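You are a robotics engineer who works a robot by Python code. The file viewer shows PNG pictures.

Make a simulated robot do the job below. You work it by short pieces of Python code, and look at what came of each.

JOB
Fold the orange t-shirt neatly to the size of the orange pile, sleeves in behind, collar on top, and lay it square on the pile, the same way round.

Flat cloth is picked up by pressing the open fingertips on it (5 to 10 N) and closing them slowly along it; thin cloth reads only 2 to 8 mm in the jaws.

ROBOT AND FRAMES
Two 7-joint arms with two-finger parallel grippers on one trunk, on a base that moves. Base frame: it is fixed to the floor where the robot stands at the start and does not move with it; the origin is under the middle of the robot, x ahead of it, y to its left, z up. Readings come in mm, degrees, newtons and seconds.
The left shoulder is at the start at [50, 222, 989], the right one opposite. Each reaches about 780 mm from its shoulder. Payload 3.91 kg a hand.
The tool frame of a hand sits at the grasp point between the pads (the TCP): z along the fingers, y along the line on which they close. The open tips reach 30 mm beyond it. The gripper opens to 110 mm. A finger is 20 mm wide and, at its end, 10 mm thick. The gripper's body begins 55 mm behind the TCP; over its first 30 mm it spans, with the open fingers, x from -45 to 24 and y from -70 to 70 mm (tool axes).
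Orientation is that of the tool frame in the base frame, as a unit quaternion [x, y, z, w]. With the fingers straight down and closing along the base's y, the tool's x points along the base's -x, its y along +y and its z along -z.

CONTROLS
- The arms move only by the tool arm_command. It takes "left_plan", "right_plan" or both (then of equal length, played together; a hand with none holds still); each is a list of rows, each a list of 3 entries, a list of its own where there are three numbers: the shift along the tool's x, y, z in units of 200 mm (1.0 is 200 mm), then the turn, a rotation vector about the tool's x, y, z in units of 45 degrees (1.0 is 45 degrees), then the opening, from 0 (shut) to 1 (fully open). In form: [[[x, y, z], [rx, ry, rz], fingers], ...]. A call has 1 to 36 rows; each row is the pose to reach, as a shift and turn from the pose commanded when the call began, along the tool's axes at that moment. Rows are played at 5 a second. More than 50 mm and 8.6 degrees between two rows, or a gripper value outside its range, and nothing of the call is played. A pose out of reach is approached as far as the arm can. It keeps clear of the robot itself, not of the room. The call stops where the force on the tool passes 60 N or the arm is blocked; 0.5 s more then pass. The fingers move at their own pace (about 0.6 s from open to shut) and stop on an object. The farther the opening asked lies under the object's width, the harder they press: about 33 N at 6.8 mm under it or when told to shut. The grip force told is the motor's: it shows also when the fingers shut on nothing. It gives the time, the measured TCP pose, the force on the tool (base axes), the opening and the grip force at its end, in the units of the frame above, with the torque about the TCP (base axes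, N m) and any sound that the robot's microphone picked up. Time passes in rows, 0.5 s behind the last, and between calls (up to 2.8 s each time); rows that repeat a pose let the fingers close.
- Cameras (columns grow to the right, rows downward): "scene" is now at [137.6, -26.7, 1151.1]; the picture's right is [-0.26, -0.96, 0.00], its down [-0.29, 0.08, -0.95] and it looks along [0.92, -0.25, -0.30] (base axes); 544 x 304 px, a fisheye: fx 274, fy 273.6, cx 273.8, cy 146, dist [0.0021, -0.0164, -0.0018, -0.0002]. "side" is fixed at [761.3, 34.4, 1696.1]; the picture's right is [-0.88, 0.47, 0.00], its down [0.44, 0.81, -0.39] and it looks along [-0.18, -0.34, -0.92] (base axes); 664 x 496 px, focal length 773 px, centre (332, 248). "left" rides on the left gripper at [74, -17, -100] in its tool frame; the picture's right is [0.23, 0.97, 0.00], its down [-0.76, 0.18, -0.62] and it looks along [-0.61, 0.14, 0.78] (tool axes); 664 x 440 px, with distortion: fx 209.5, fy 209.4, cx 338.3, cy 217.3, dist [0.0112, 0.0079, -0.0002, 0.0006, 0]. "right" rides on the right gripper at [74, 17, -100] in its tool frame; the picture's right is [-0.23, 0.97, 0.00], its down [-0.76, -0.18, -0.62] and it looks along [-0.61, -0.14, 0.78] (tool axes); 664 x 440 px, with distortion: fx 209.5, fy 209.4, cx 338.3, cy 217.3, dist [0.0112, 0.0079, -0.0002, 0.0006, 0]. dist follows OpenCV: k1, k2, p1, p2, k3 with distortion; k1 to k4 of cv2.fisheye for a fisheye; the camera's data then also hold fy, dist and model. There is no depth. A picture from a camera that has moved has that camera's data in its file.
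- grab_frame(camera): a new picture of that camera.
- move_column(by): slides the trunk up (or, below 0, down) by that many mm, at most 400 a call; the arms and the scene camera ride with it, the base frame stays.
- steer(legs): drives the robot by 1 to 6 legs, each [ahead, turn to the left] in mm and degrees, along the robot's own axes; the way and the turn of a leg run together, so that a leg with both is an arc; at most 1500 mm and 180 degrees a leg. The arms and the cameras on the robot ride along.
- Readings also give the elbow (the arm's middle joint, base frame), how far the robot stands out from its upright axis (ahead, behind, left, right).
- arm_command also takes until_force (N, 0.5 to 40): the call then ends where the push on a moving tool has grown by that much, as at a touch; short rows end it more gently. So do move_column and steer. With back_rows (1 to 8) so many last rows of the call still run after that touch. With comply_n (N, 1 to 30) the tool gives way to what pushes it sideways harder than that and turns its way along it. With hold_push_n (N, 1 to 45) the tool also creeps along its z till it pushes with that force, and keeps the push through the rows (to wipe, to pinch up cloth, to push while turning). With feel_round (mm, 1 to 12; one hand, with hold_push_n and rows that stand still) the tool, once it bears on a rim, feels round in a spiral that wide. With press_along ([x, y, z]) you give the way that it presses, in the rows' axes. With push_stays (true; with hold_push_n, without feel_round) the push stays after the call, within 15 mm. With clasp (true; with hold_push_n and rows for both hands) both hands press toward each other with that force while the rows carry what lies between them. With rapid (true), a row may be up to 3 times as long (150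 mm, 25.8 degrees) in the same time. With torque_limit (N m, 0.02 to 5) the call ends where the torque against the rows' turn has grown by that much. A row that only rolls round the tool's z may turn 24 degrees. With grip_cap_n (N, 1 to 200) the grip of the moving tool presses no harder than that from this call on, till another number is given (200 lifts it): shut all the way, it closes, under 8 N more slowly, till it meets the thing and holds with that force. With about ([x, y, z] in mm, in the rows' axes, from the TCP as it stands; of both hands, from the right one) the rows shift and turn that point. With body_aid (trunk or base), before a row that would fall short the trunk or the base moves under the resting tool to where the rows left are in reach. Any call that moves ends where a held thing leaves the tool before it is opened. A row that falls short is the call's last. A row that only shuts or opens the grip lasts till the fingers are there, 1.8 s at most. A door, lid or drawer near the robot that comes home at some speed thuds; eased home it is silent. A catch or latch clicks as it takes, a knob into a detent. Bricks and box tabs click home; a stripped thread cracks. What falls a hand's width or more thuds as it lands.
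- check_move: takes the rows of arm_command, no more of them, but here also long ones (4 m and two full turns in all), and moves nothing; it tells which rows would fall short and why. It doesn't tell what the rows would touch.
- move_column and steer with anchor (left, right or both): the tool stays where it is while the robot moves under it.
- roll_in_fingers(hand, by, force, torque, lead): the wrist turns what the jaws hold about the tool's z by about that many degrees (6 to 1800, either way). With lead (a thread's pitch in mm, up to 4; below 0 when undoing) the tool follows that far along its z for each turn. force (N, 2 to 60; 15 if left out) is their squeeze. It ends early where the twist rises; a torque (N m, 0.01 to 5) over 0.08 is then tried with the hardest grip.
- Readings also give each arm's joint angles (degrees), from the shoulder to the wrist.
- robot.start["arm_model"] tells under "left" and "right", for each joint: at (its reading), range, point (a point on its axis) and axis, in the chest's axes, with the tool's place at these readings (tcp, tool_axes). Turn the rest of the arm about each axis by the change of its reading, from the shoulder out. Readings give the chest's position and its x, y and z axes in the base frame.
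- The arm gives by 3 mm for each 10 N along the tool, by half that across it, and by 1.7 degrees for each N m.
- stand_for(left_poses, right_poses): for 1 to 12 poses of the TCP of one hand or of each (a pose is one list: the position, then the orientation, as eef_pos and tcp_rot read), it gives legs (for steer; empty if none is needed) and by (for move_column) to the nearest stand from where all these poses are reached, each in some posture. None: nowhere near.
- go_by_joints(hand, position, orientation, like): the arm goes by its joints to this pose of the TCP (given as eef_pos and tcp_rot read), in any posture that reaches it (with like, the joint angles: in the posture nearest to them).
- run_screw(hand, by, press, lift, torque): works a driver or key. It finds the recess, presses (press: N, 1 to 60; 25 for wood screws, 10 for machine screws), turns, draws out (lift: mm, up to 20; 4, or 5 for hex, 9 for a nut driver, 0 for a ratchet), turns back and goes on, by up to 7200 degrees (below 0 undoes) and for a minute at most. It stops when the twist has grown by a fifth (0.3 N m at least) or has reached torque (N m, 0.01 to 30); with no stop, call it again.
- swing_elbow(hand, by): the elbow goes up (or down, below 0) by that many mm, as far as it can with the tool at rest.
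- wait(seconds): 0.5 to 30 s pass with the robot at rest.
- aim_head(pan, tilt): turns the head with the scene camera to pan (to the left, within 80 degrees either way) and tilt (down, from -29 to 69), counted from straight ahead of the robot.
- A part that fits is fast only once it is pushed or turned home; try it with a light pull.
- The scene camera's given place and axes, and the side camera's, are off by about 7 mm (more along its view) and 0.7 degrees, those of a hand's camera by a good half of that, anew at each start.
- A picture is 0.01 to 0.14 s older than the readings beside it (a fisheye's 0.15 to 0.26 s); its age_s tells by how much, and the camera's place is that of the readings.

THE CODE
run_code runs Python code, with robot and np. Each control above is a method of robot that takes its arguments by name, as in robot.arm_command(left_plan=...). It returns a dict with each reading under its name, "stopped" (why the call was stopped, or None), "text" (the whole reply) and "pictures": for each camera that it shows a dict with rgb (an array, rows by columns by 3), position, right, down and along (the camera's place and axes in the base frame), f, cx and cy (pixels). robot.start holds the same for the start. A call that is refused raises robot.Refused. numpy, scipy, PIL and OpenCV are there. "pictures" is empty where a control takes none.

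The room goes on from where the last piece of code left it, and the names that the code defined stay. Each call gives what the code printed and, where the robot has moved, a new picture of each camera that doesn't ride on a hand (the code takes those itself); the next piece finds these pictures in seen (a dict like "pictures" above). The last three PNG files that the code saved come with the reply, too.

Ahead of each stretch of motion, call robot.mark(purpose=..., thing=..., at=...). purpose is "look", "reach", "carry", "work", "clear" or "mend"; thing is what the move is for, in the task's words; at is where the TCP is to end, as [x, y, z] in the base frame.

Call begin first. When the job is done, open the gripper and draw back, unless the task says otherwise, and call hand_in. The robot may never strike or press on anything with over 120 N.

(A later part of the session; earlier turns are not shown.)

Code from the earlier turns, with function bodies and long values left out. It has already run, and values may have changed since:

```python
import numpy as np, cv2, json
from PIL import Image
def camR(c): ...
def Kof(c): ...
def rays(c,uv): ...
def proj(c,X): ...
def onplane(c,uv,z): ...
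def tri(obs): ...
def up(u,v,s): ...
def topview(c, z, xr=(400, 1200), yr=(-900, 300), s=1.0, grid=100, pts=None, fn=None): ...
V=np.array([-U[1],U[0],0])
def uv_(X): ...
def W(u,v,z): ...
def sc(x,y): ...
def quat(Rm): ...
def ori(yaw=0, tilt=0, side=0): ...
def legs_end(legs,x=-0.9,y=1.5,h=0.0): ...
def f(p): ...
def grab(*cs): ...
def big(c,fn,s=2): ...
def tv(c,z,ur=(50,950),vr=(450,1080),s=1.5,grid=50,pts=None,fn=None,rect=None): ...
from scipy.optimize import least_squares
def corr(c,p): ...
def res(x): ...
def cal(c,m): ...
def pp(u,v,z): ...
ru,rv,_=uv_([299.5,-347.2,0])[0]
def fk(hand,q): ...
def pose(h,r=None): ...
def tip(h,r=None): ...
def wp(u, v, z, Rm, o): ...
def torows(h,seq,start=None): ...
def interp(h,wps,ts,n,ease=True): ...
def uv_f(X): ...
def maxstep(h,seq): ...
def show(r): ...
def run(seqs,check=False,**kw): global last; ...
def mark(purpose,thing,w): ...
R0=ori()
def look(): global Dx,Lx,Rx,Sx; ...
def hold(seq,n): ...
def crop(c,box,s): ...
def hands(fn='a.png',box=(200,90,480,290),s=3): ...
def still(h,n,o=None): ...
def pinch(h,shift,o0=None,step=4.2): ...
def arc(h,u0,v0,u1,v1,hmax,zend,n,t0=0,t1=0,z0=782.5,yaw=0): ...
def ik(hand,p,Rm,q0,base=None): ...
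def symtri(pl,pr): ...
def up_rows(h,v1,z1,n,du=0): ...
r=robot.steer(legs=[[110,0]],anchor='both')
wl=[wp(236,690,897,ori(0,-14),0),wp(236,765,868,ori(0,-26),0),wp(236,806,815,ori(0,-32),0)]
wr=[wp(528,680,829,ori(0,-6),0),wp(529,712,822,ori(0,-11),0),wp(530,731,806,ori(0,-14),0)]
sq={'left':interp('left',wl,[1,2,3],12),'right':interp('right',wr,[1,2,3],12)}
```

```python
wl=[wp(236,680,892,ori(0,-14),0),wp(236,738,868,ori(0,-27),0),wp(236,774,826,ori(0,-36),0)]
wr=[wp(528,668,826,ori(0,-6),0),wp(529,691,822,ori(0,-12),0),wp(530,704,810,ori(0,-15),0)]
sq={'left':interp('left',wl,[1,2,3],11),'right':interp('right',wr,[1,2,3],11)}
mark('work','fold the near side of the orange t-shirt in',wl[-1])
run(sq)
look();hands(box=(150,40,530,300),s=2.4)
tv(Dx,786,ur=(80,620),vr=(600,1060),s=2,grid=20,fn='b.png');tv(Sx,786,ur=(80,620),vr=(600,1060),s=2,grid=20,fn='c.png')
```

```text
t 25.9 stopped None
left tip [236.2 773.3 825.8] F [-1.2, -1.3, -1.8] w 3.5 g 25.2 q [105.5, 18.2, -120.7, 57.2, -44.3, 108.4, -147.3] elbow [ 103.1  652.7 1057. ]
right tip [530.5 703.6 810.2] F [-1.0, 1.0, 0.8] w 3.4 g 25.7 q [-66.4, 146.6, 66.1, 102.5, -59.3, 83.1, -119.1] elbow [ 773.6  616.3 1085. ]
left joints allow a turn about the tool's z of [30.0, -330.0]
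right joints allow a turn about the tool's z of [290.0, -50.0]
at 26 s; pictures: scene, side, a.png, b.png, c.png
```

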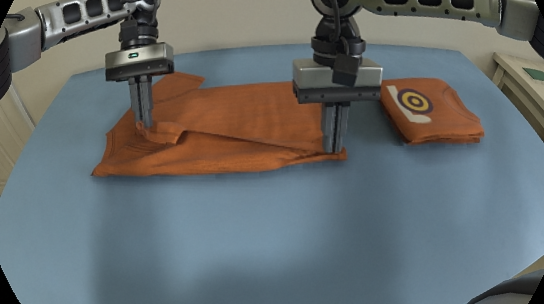

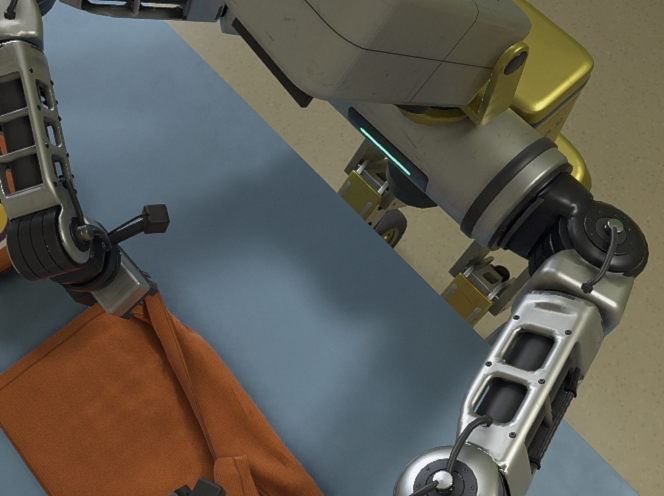

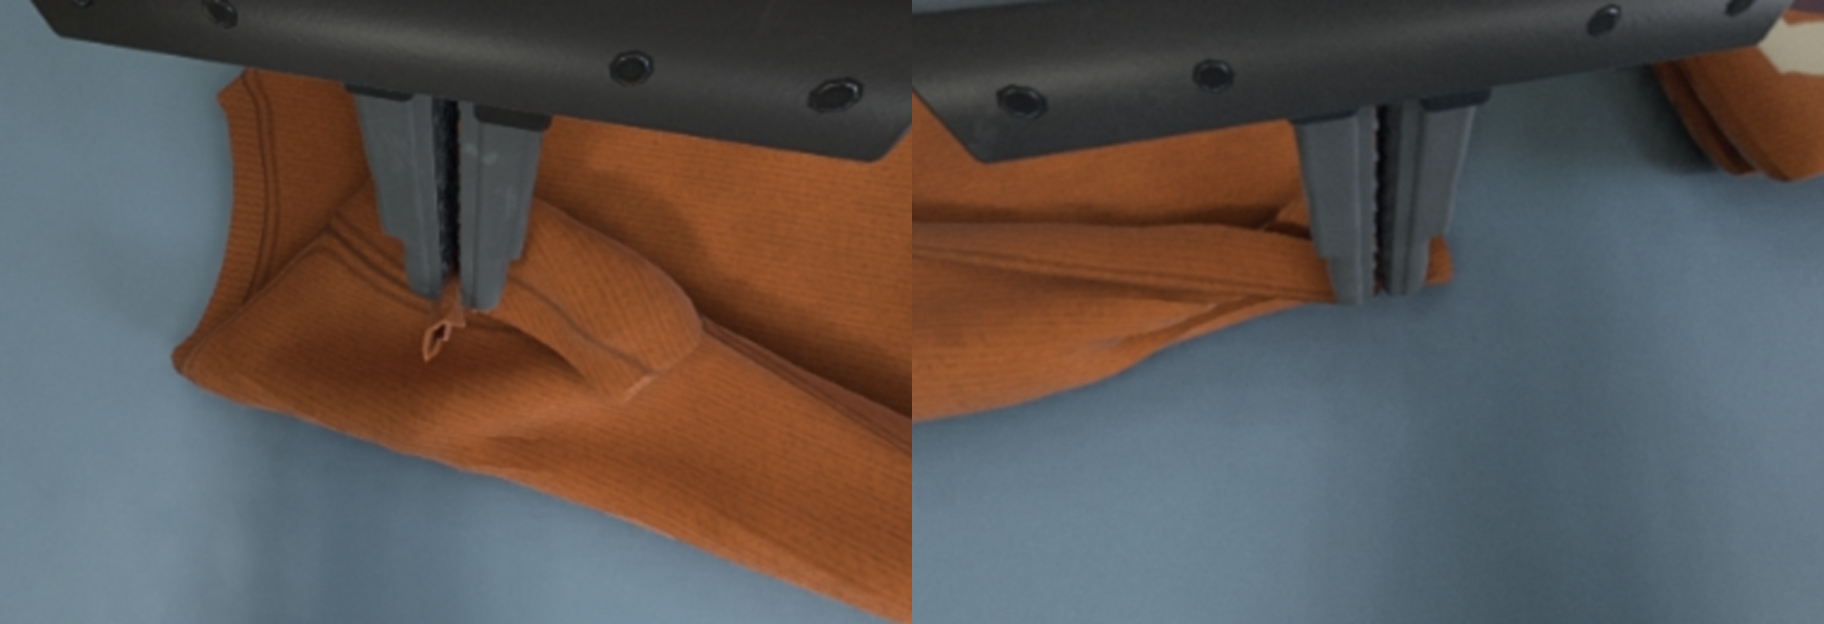

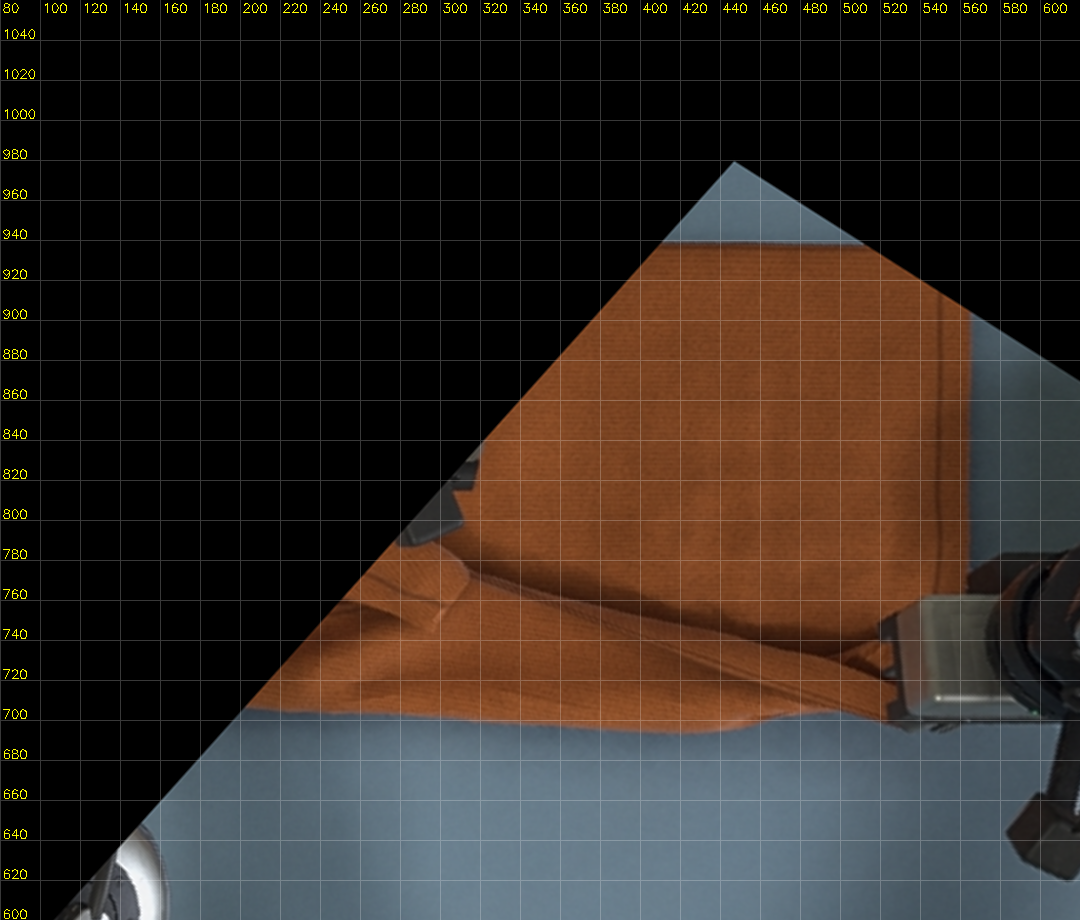

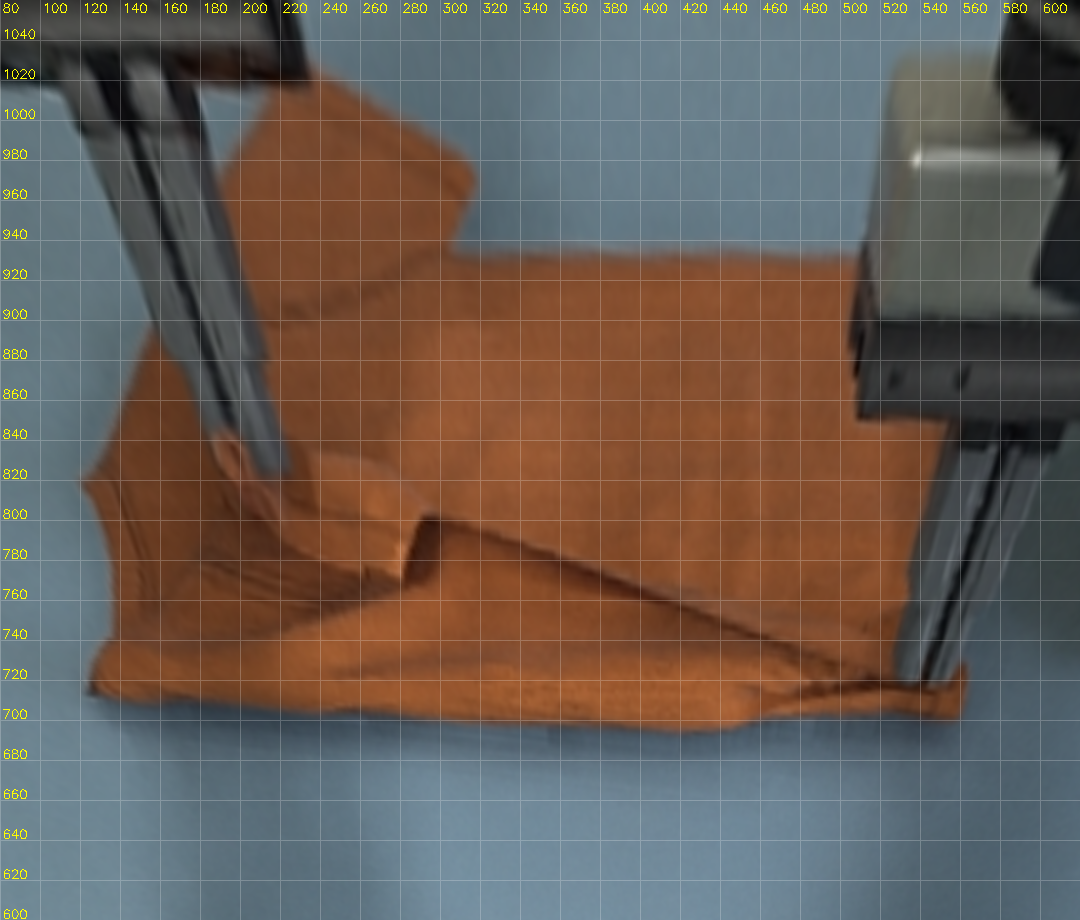

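```python
wl=[wp(237,745,820,ori(0,-41),0)]
wr=[wp(531,683,820,ori(0,-21),0)]
sq={'left':interp('left',wl,[1],5),'right':interp('right',wr,[1],5)}
run(sq,check=True)
mark('work','fold the near side of the orange t-shirt in',wl[-1])
run(sq)
look();hands(box=(150,40,530,300),s=2.4)
tv(Dx,788,ur=(80,620),vr=(620,900),s=2.5,grid=20,fn='b.png');tv(Sx,788,ur=(80,620),vr=(620,900),s=2.5,grid=20,fn='c.png')
```

```text
left 5 [6.9 1.3]
right 5 [5.  1.6]
every row is in reach
t 27.4 stopped None
left tip [237.1 746.  820.1] F [0.3, -0.7, 0.1] w 3.5 g 25.5 q [104.7, 20.8, -120.2, 62.9, -42.1, 108.9, -144.4] elbow [  90.   649.6 1052. ]
right tip [531.7 683.  820. ] F [-0.7, 0.8, -0.5] w 3.4 g 24.8 q [-66.5, 146.5, 66.5, 101.9, -53.8, 86.9, -120.0] elbow [ 773.6  616.3 1085. ]
left joints allow a turn about the tool's z of [30.0, -320.0]
right joints allow a turn about the tool's z of [290.0, -50.0]
at 28 s; pictures: scene, side, a.png, b.png, c.png
```

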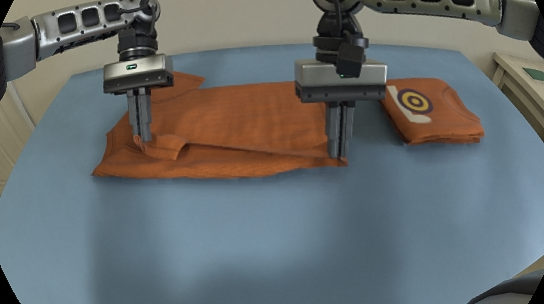

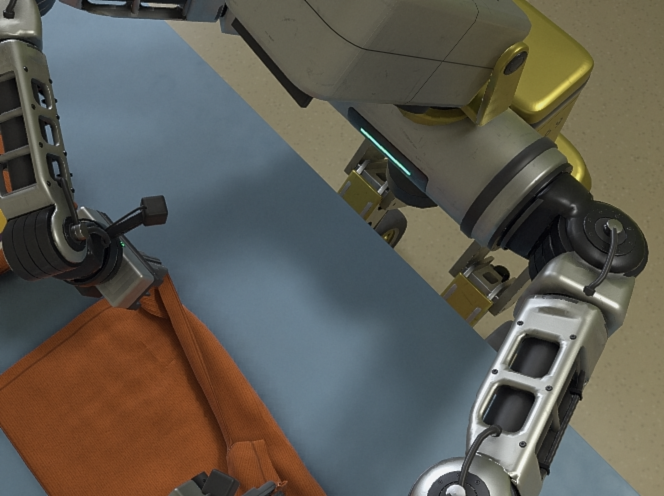

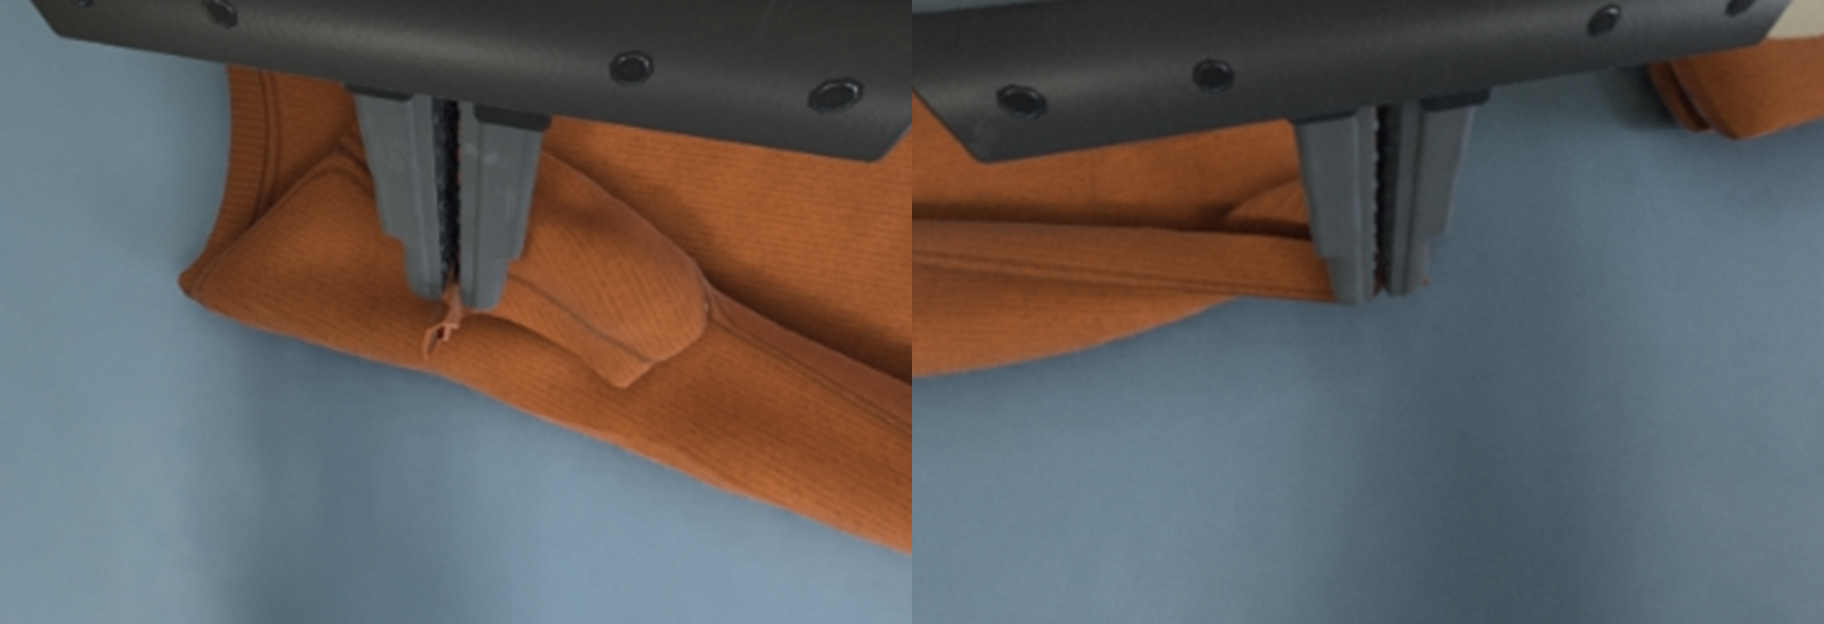

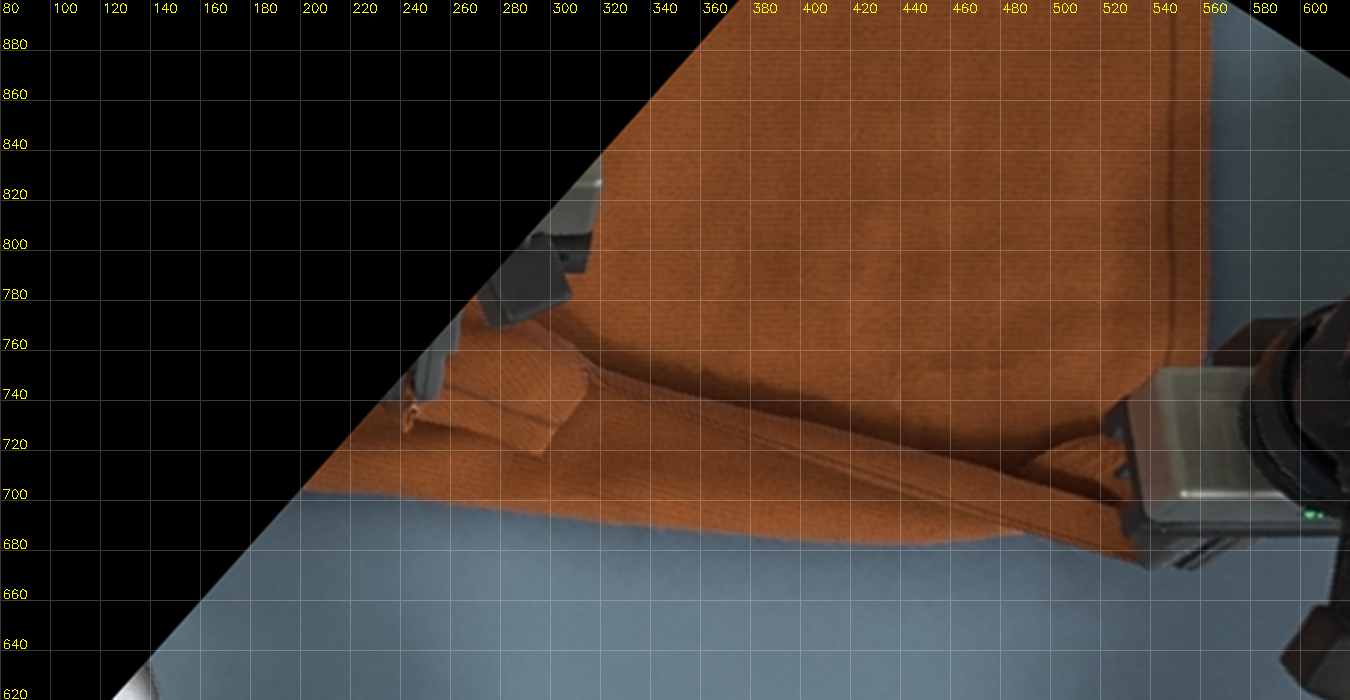

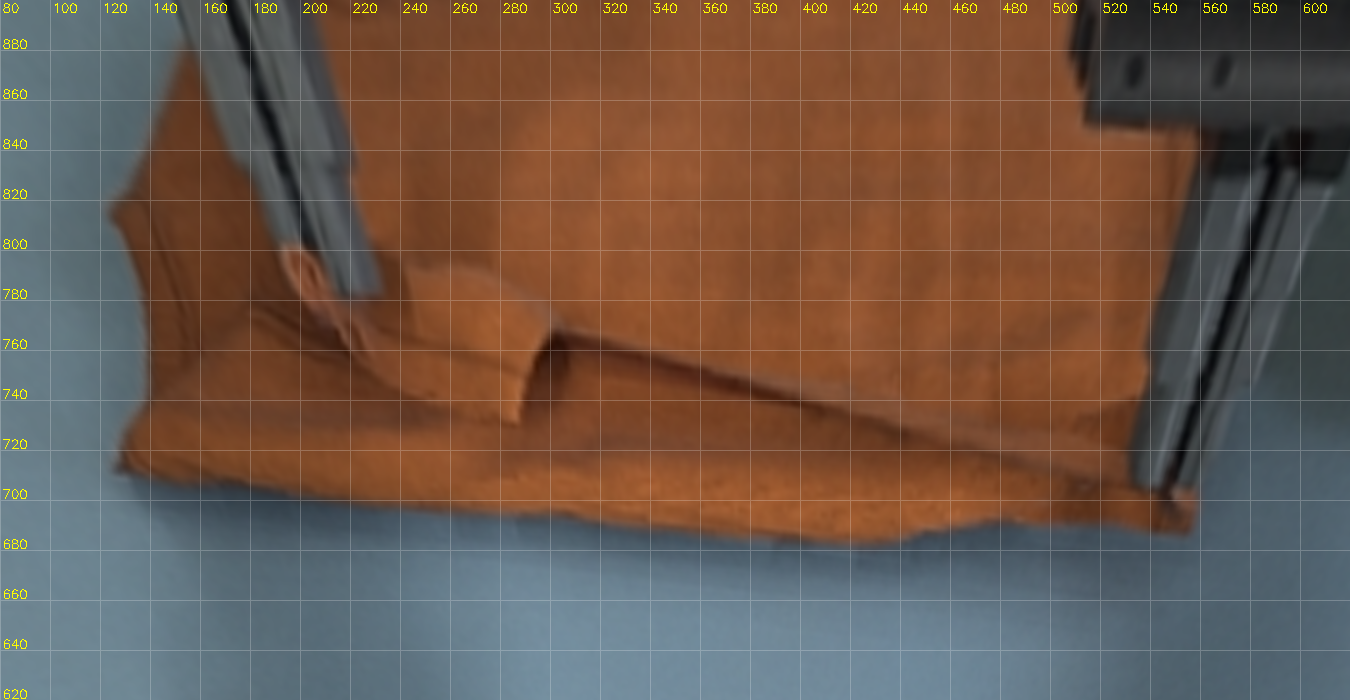

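```python
wl=[wp(237,712,866,ori(0,-34),0),wp(235,655,880,ori(0,-26),0),wp(234,692,862,ori(0,-36),0),wp(234,720,829,ori(0,-43),0)]
sq={'left':interp('left',wl,[1,2,3,4],15)}
run(sq,check=True)
mark('mend','near fold of the orange t-shirt',wl[-1])
run(sq)
look();hands(box=(150,40,530,300),s=2.4)
tv(Dx,788,ur=(80,620),vr=(620,900),s=2.5,grid=20,fn='b.png');tv(Sx,788,ur=(80,620),vr=(620,900),s=2.5,grid=20,fn='c.png')
```

```text
left 15 [26.1  3.4]
every row is in reach
t 31.0 stopped None
left tip [233.5 719.7 829.2] F [0.2, -1.8, -1.0] w 3.5 g 24.9 q [107.6, 23.8, -121.7, 70.8, -39.6, 108.1, -141.0] elbow [  75.6  640.7 1063. ]
right tip [531.6 683.  820. ] F [-0.7, 1.1, 1.0] w 3.4 g 25.3 q [-66.4, 146.5, 66.5, 101.9, -53.7, 86.9, -120.0] elbow [ 773.6  616.3 1085. ]
left joints allow a turn about the tool's z of [40.0, -320.0]
at 31 s; pictures: scene, side, a.png, b.png, c.png
```

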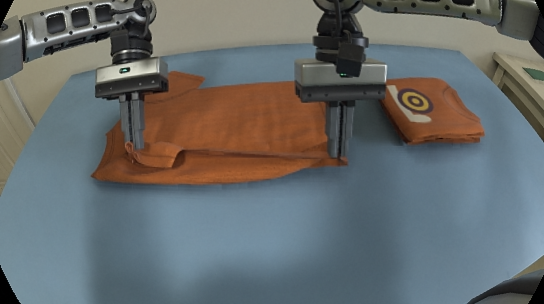

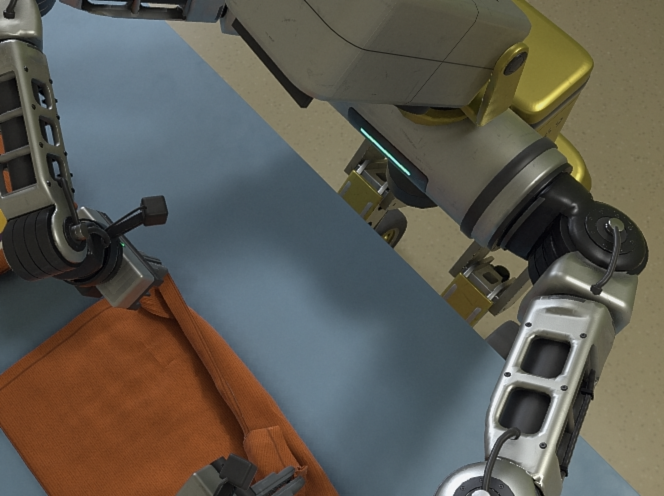

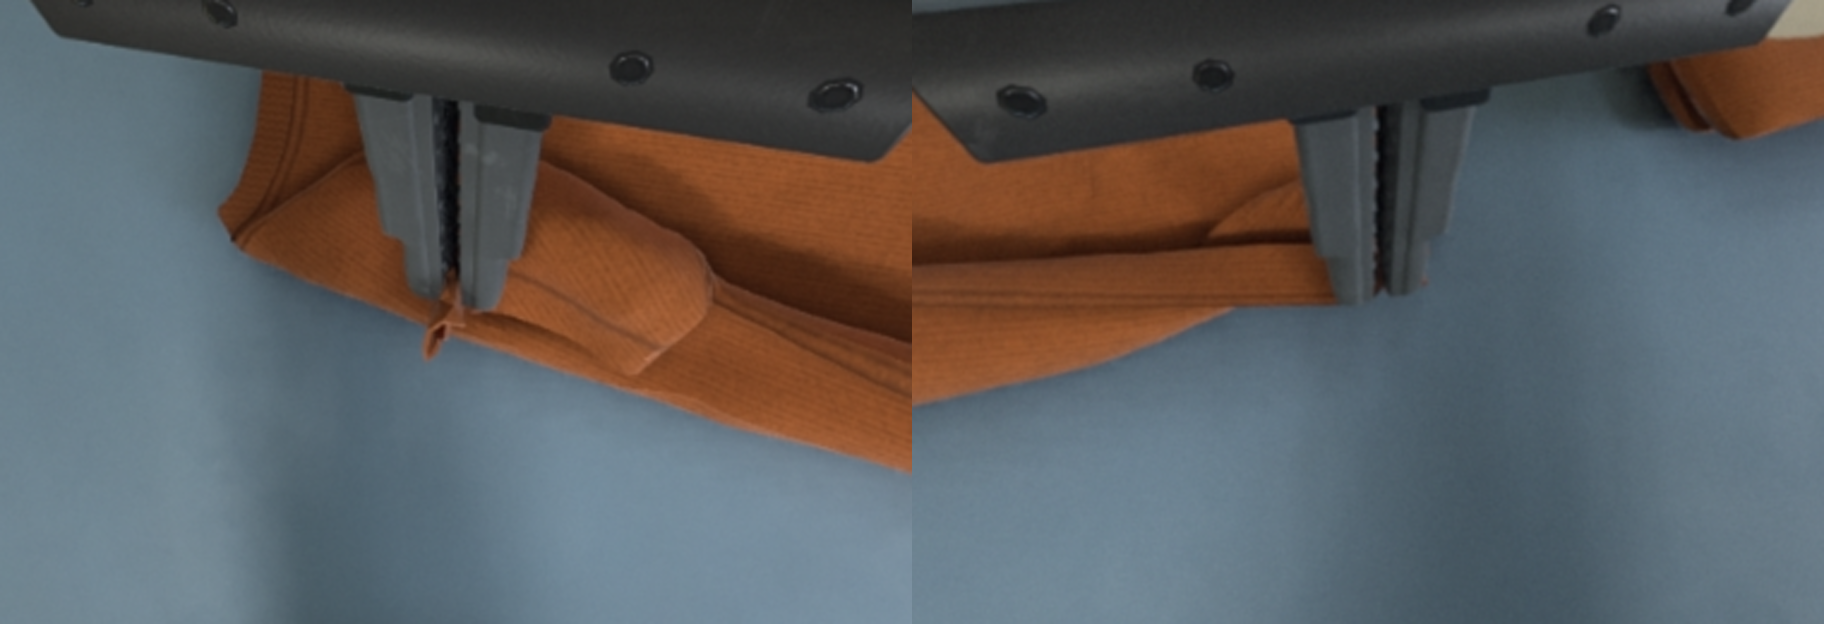

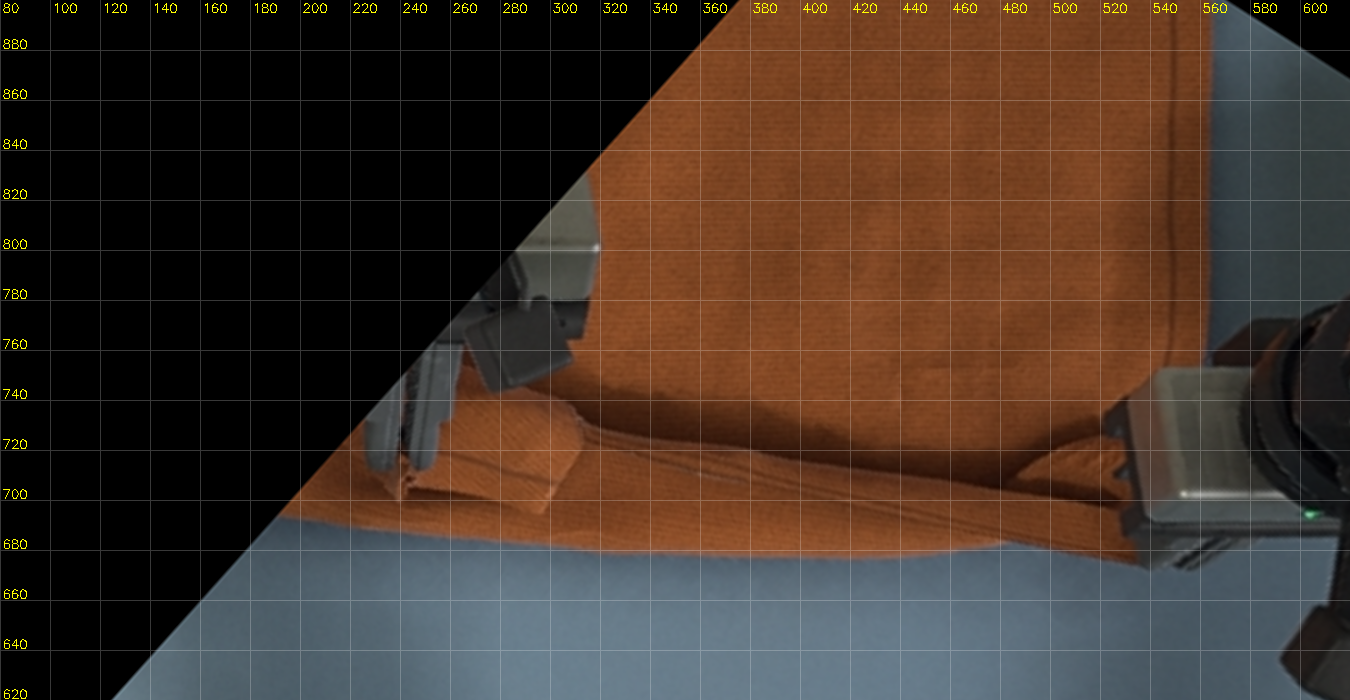

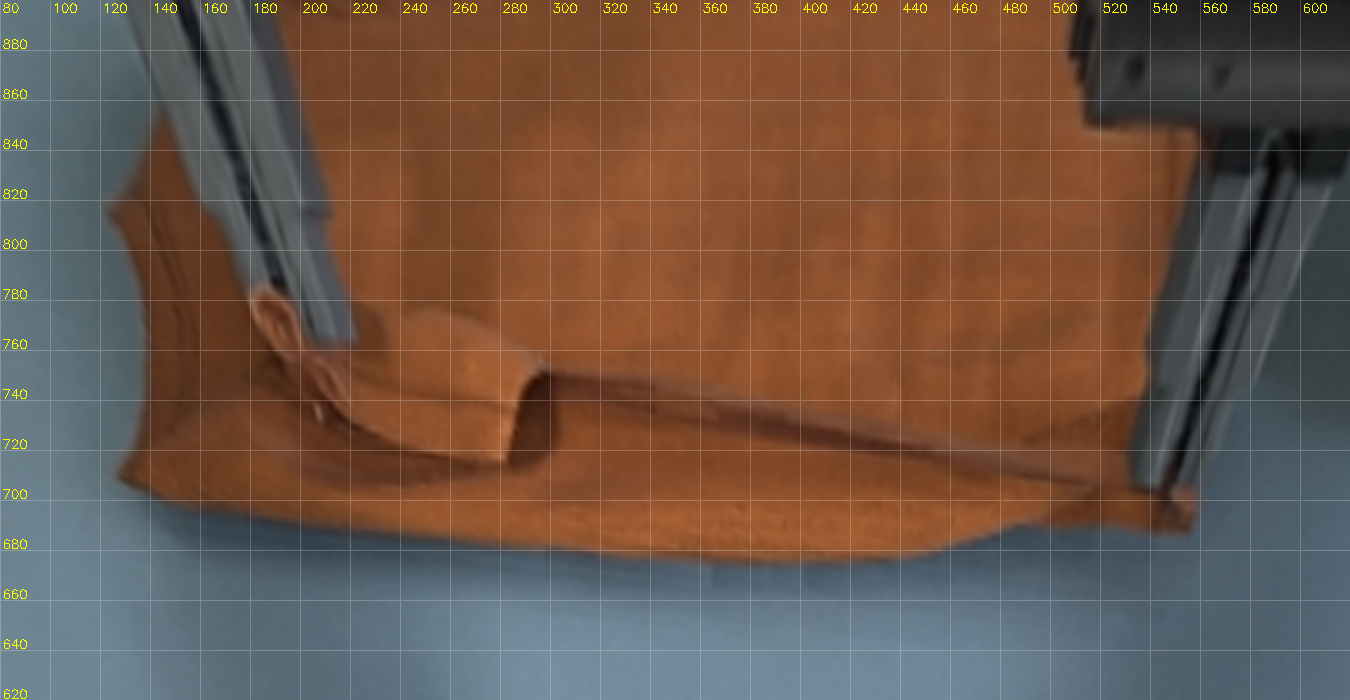

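```python
p,Rm=pose('left')
sq={'left':[(p+V*2,Rm,20),(p+V*6,Rm,42),(p+V*12,Rm,42)]+[wp(234,745,838,ori(0,-38),42),wp(234,770,855,ori(0,-31),42),wp(234,795,875,ori(0,-23),42),wp(234,812,888,ori(0,-16),42)]}
mark('clear','near sleeve of the orange t-shirt',sq['left'][-1])
run(sq)
look();hands(box=(150,0,530,300),s=2.4)
tv(Dx,788,ur=(80,620),vr=(620,900),s=2.5,grid=20,fn='b.png');tv(Sx,788,ur=(80,620),vr=(620,900),s=2.5,grid=20,fn='c.png')
```

```text
t 33.4 stopped None
left tip [233.9 811.5 887.4] F [-1.8, 0.1, -0.6] w 42.5 g 0.0 q [117.3, 22.6, -118.7, 65.6, -50.8, 98.7, -144.7] elbow [  82.6  626.7 1110.1]
right tip [531.7 683.  819.9] F [-0.6, -0.1, 0.6] w 3.4 g 25.0 q [-66.5, 146.5, 66.4, 101.9, -53.8, 86.8, -120.0] elbow [ 773.6  616.3 1086. ]
left joints allow a turn about the tool's z of [30.0, -320.0]
at 33 s; pictures: scene, side, a.png, b.png, c.png
```

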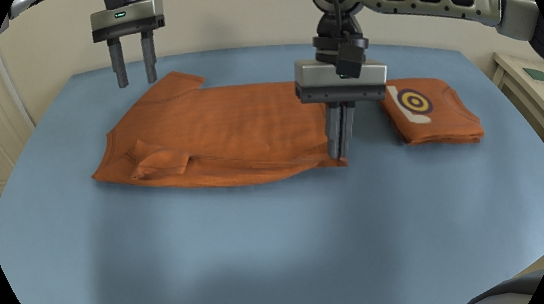

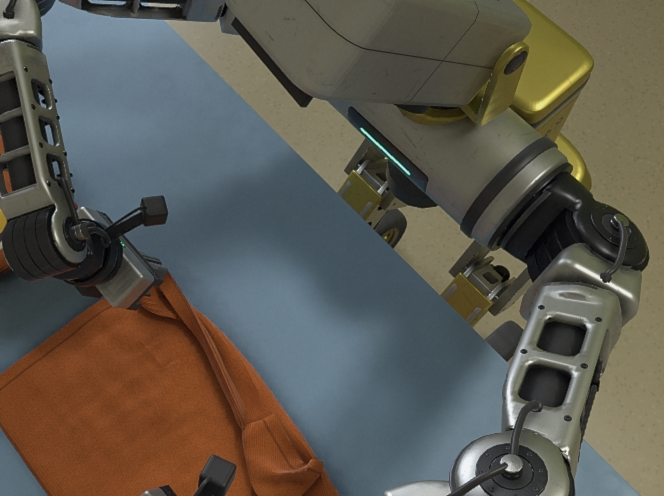

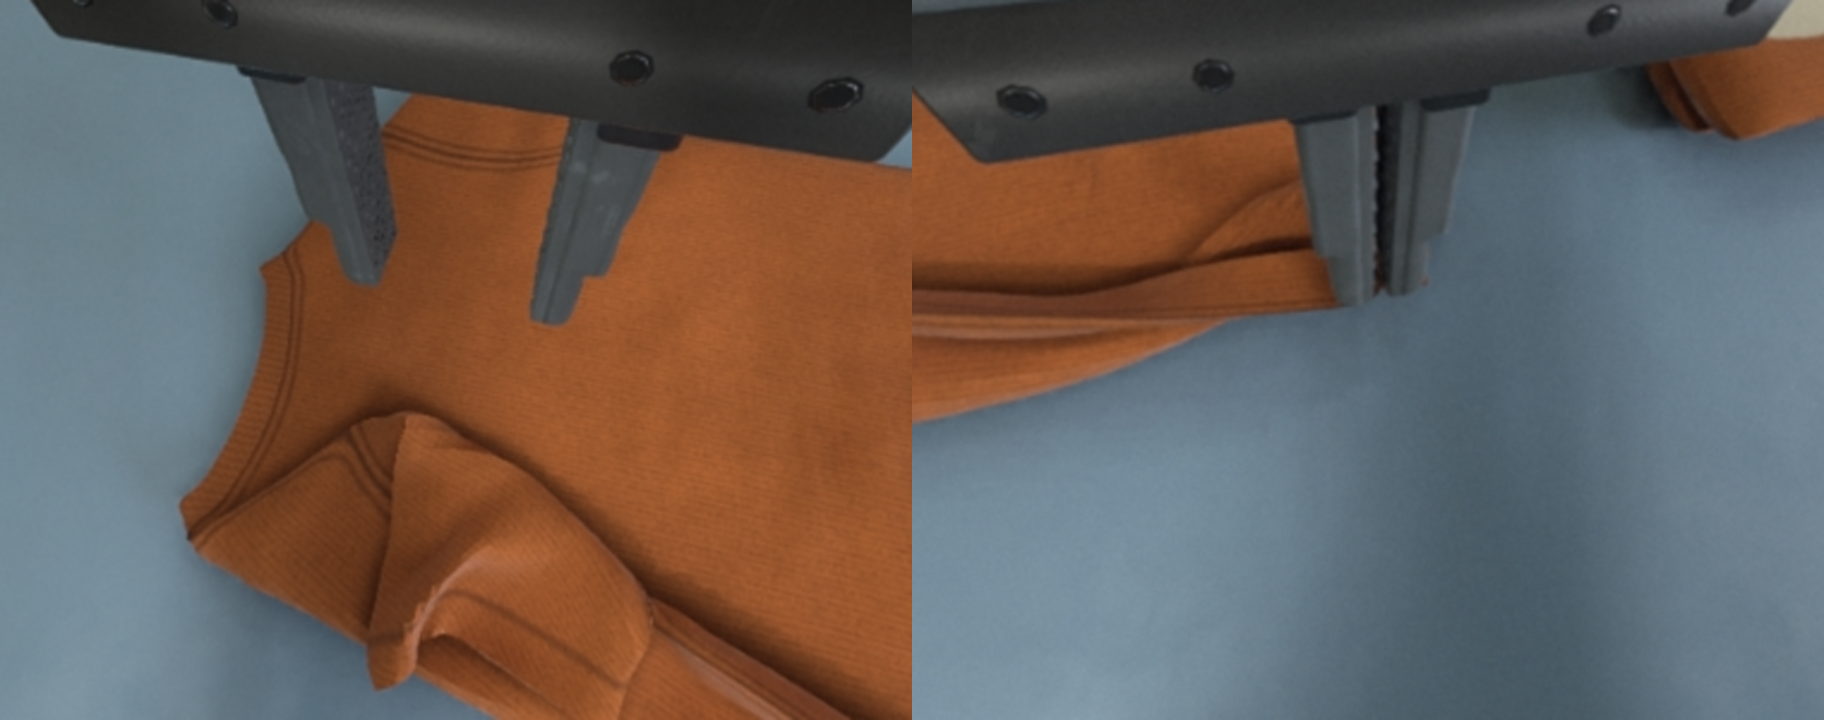

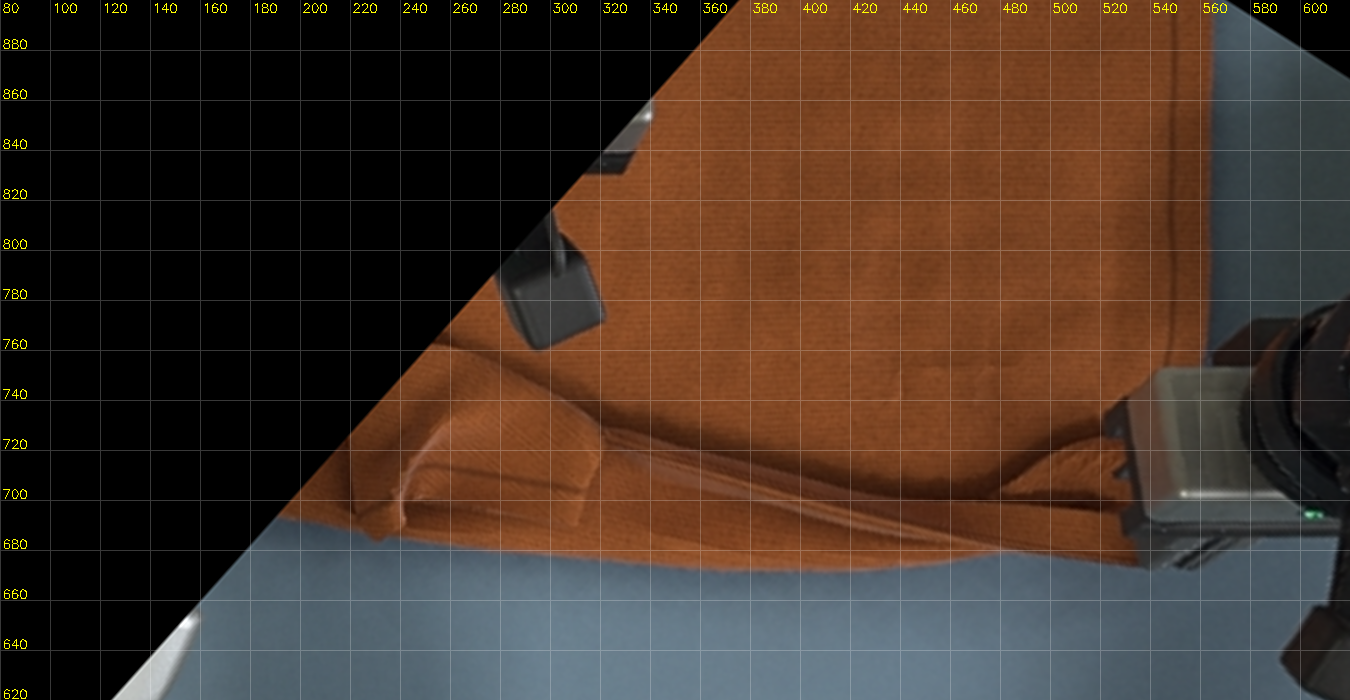

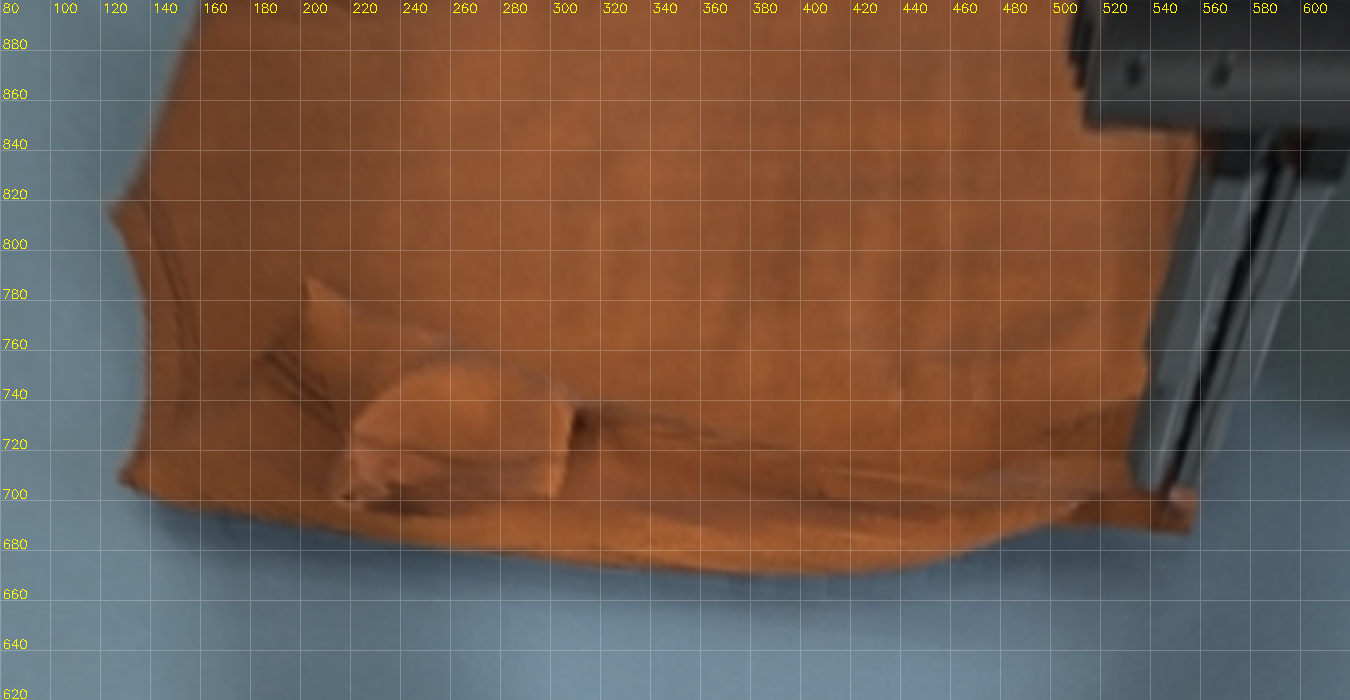

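```python
Image.fromarray(crop(Lx,(270,0,480,190),5)).save('a.png')
Image.fromarray(crop(Dx,(190,350,360,496),6)).save('b.png')
Image.fromarray(crop(Sx,(80,120,230,200),9)).save('c.png')
```

```text
at 33 s; pictures: a.png, b.png, c.png
```

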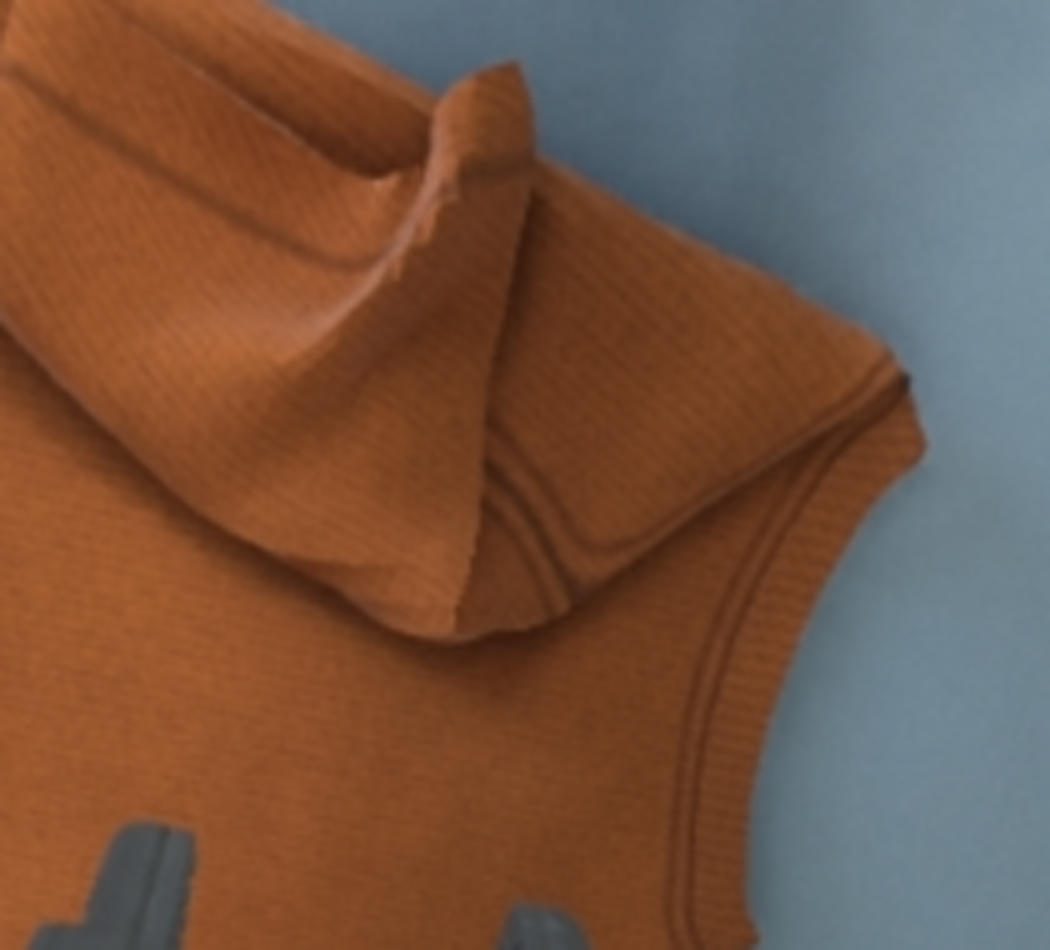

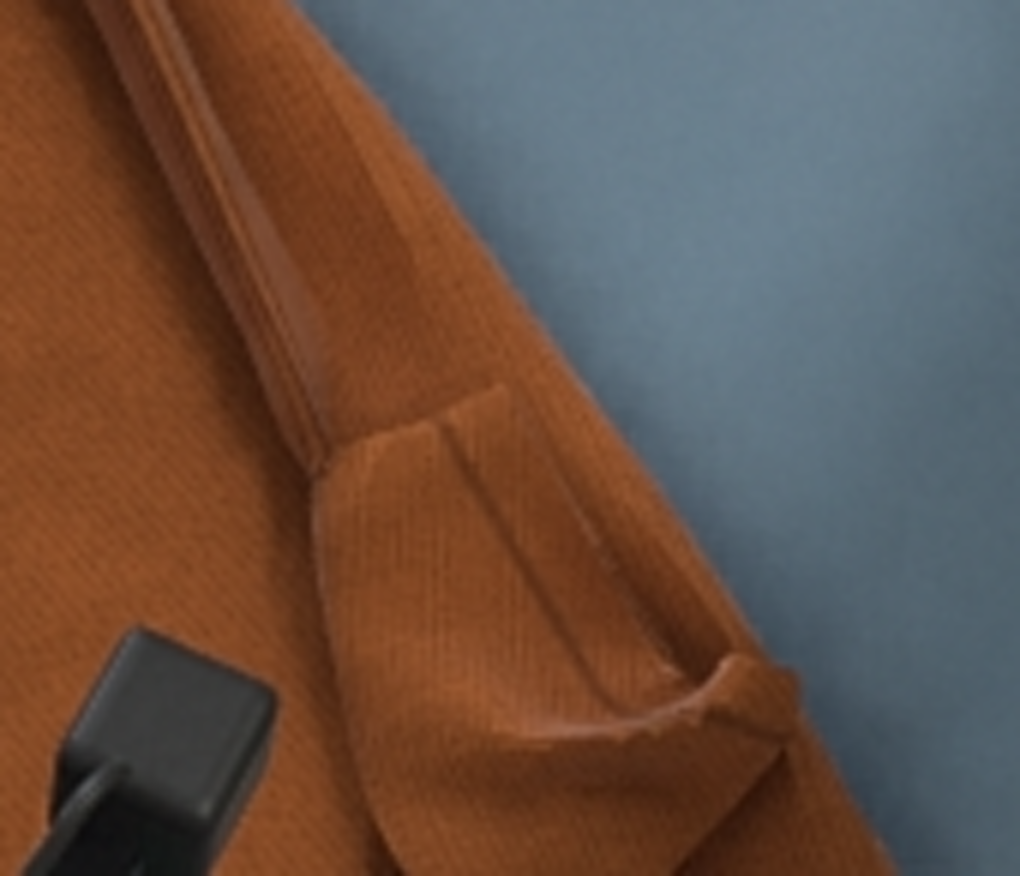

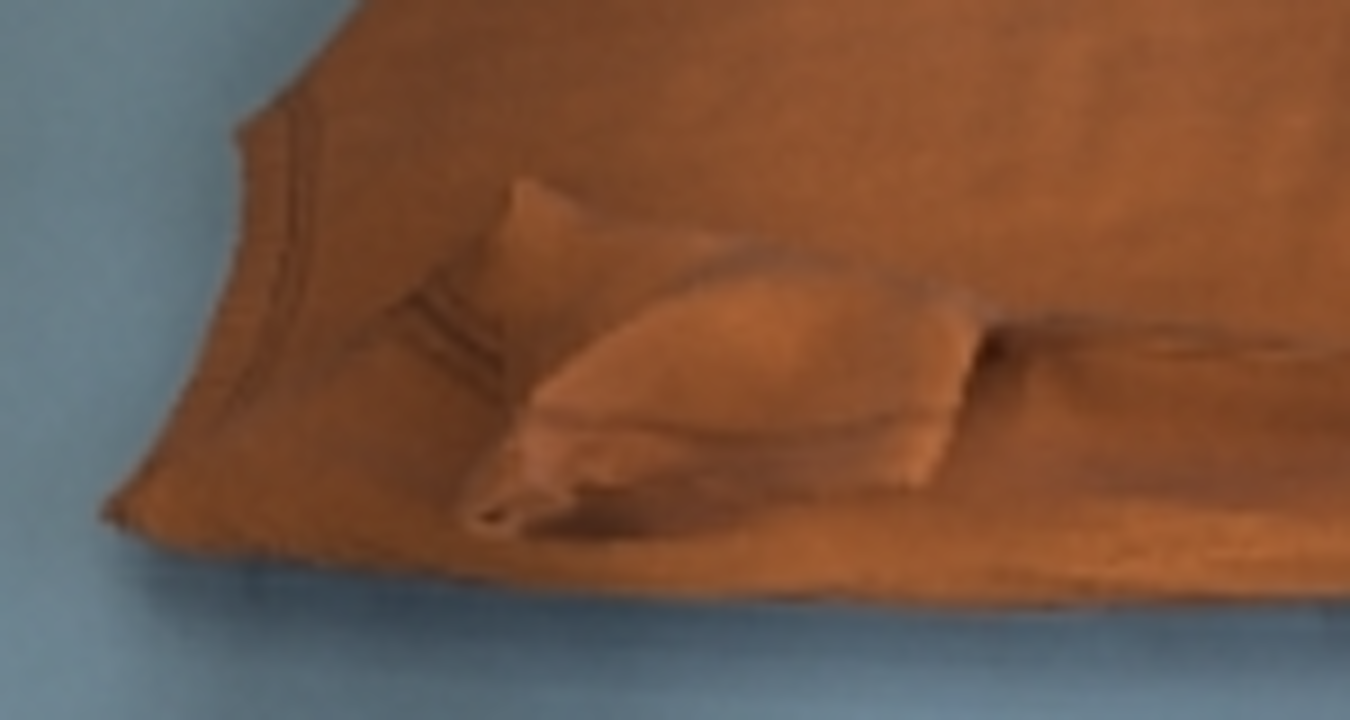

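```python
def cp(x,y,box,s): return (box[0]+(x+.5)/s-.5,box[1]+(y+.5)/s-.5)
l=lambda x,y:(Lx,cp(x,y,(270,0),5));d=lambda x,y:(Dx,cp(x,y,(190,350),6));s_=lambda x,y:(Sx,cp(x,y,(80,120),9))
def T(n,*o):
    X,e=tri(o);print(n,uv_(X)[0],e)
T('tip',l(518,62),d(795,672),s_(490,533))
T('ridge at stitch',l(450,178),d(705,708),s_(527,408))
T('cuff inner',d(502,385),s_(920,487))
T('stitch end',l(3,68),d(440,425),s_(950,412))
T('pit',d(320,470),s_(990,325))
T('uturn left',l(457,635),s_(525,178))
T('shoulder',l(570,605),s_(405,305))
T('neck',l(908,378),s_(110,520))
T('cuff notch',l(375,180),d(675,678),s_(575,485))
```

```text
tip [229.5 684.  804.6] [0.7, 0.6, 0.4]
ridge at stitch [236.  702.7 813.2] [0.8, 1.3, 0.6]
cuff inner [307.1 690.3 801.2] [0.8, 0.8]
stitch end [310.3 704.3 802.6] [0.5, 0.7, 0.2]
pit [316.9 726.1 801. ] [2.1, 2.1]
uturn left [216.8 768.6 806.2] [0.3, 0.3]
shoulder [189.  755.8 788.3] [2.6, 2.6]
neck [136.4 703.2 791. ] [2.3, 2.3]
cuff notch [244.6 700.3 797.9] [3.9, 1.3, 4.4]
at 33 s; pictures: none, as the robot has not moved
```

```python
Ry=ori(-15)
wl=[wp(243,730,862,ori(-8,-8),38),wp(249,662,835,Ry,36),wp(249,655,803,Ry,36),wp(254,678,798.5,Ry,36),wp(262,705,797,Ry,36),wp(273,742,793.5,Ry,36),wp(288,790,791,Ry,36),wp(304,845,790.5,Ry,36),wp(310,872,800,Ry,36),wp(305,885,850,Ry,40)]
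sq={'left':interp('left',wl,[2.4,4.8,6.3,7.5,8.8,10.5,12.7,15.2,16.5,18.3],26,ease=False)}
run(sq,check=True)
mark('mend','brush the near sleeve of the orange t-shirt flat',wl[-1])
run(sq)
def views(ur=(80,620),vr=(620,960),z=788,box=(120,0,560,300)):
    look();hands(box=box,s=2.1)
    tv(Dx,z,ur=ur,vr=vr,s=2.5,grid=20,fn='b.png');tv(Sx,z,ur=ur,vr=vr,s=2.5,grid=20,fn='c.png')
views()
```

```text
left 26 [27.6  3.2]
every row is in reach
t 39.1 stopped None
left tip [303.8 885.7 849.9] F [-0.3, -0.2, -0.9] w 39.5 g 0.1 q [110.3, 11.8, -114.4, 56.5, -62.3, 85.6, -155.7] elbow [ 136.8  652.  1084. ]
right tip [531.5 683.3 819.8] F [-0.1, 0.2, 0.2] w 3.4 g 25.5 q [-66.5, 146.6, 66.5, 101.8, -53.8, 86.9, -120.0] elbow [ 773.6  616.3 1085. ]
left joints allow a turn about the tool's z of [20.0, -340.0]
at 39 s; pictures: scene, side, a.png, b.png, c.png
```

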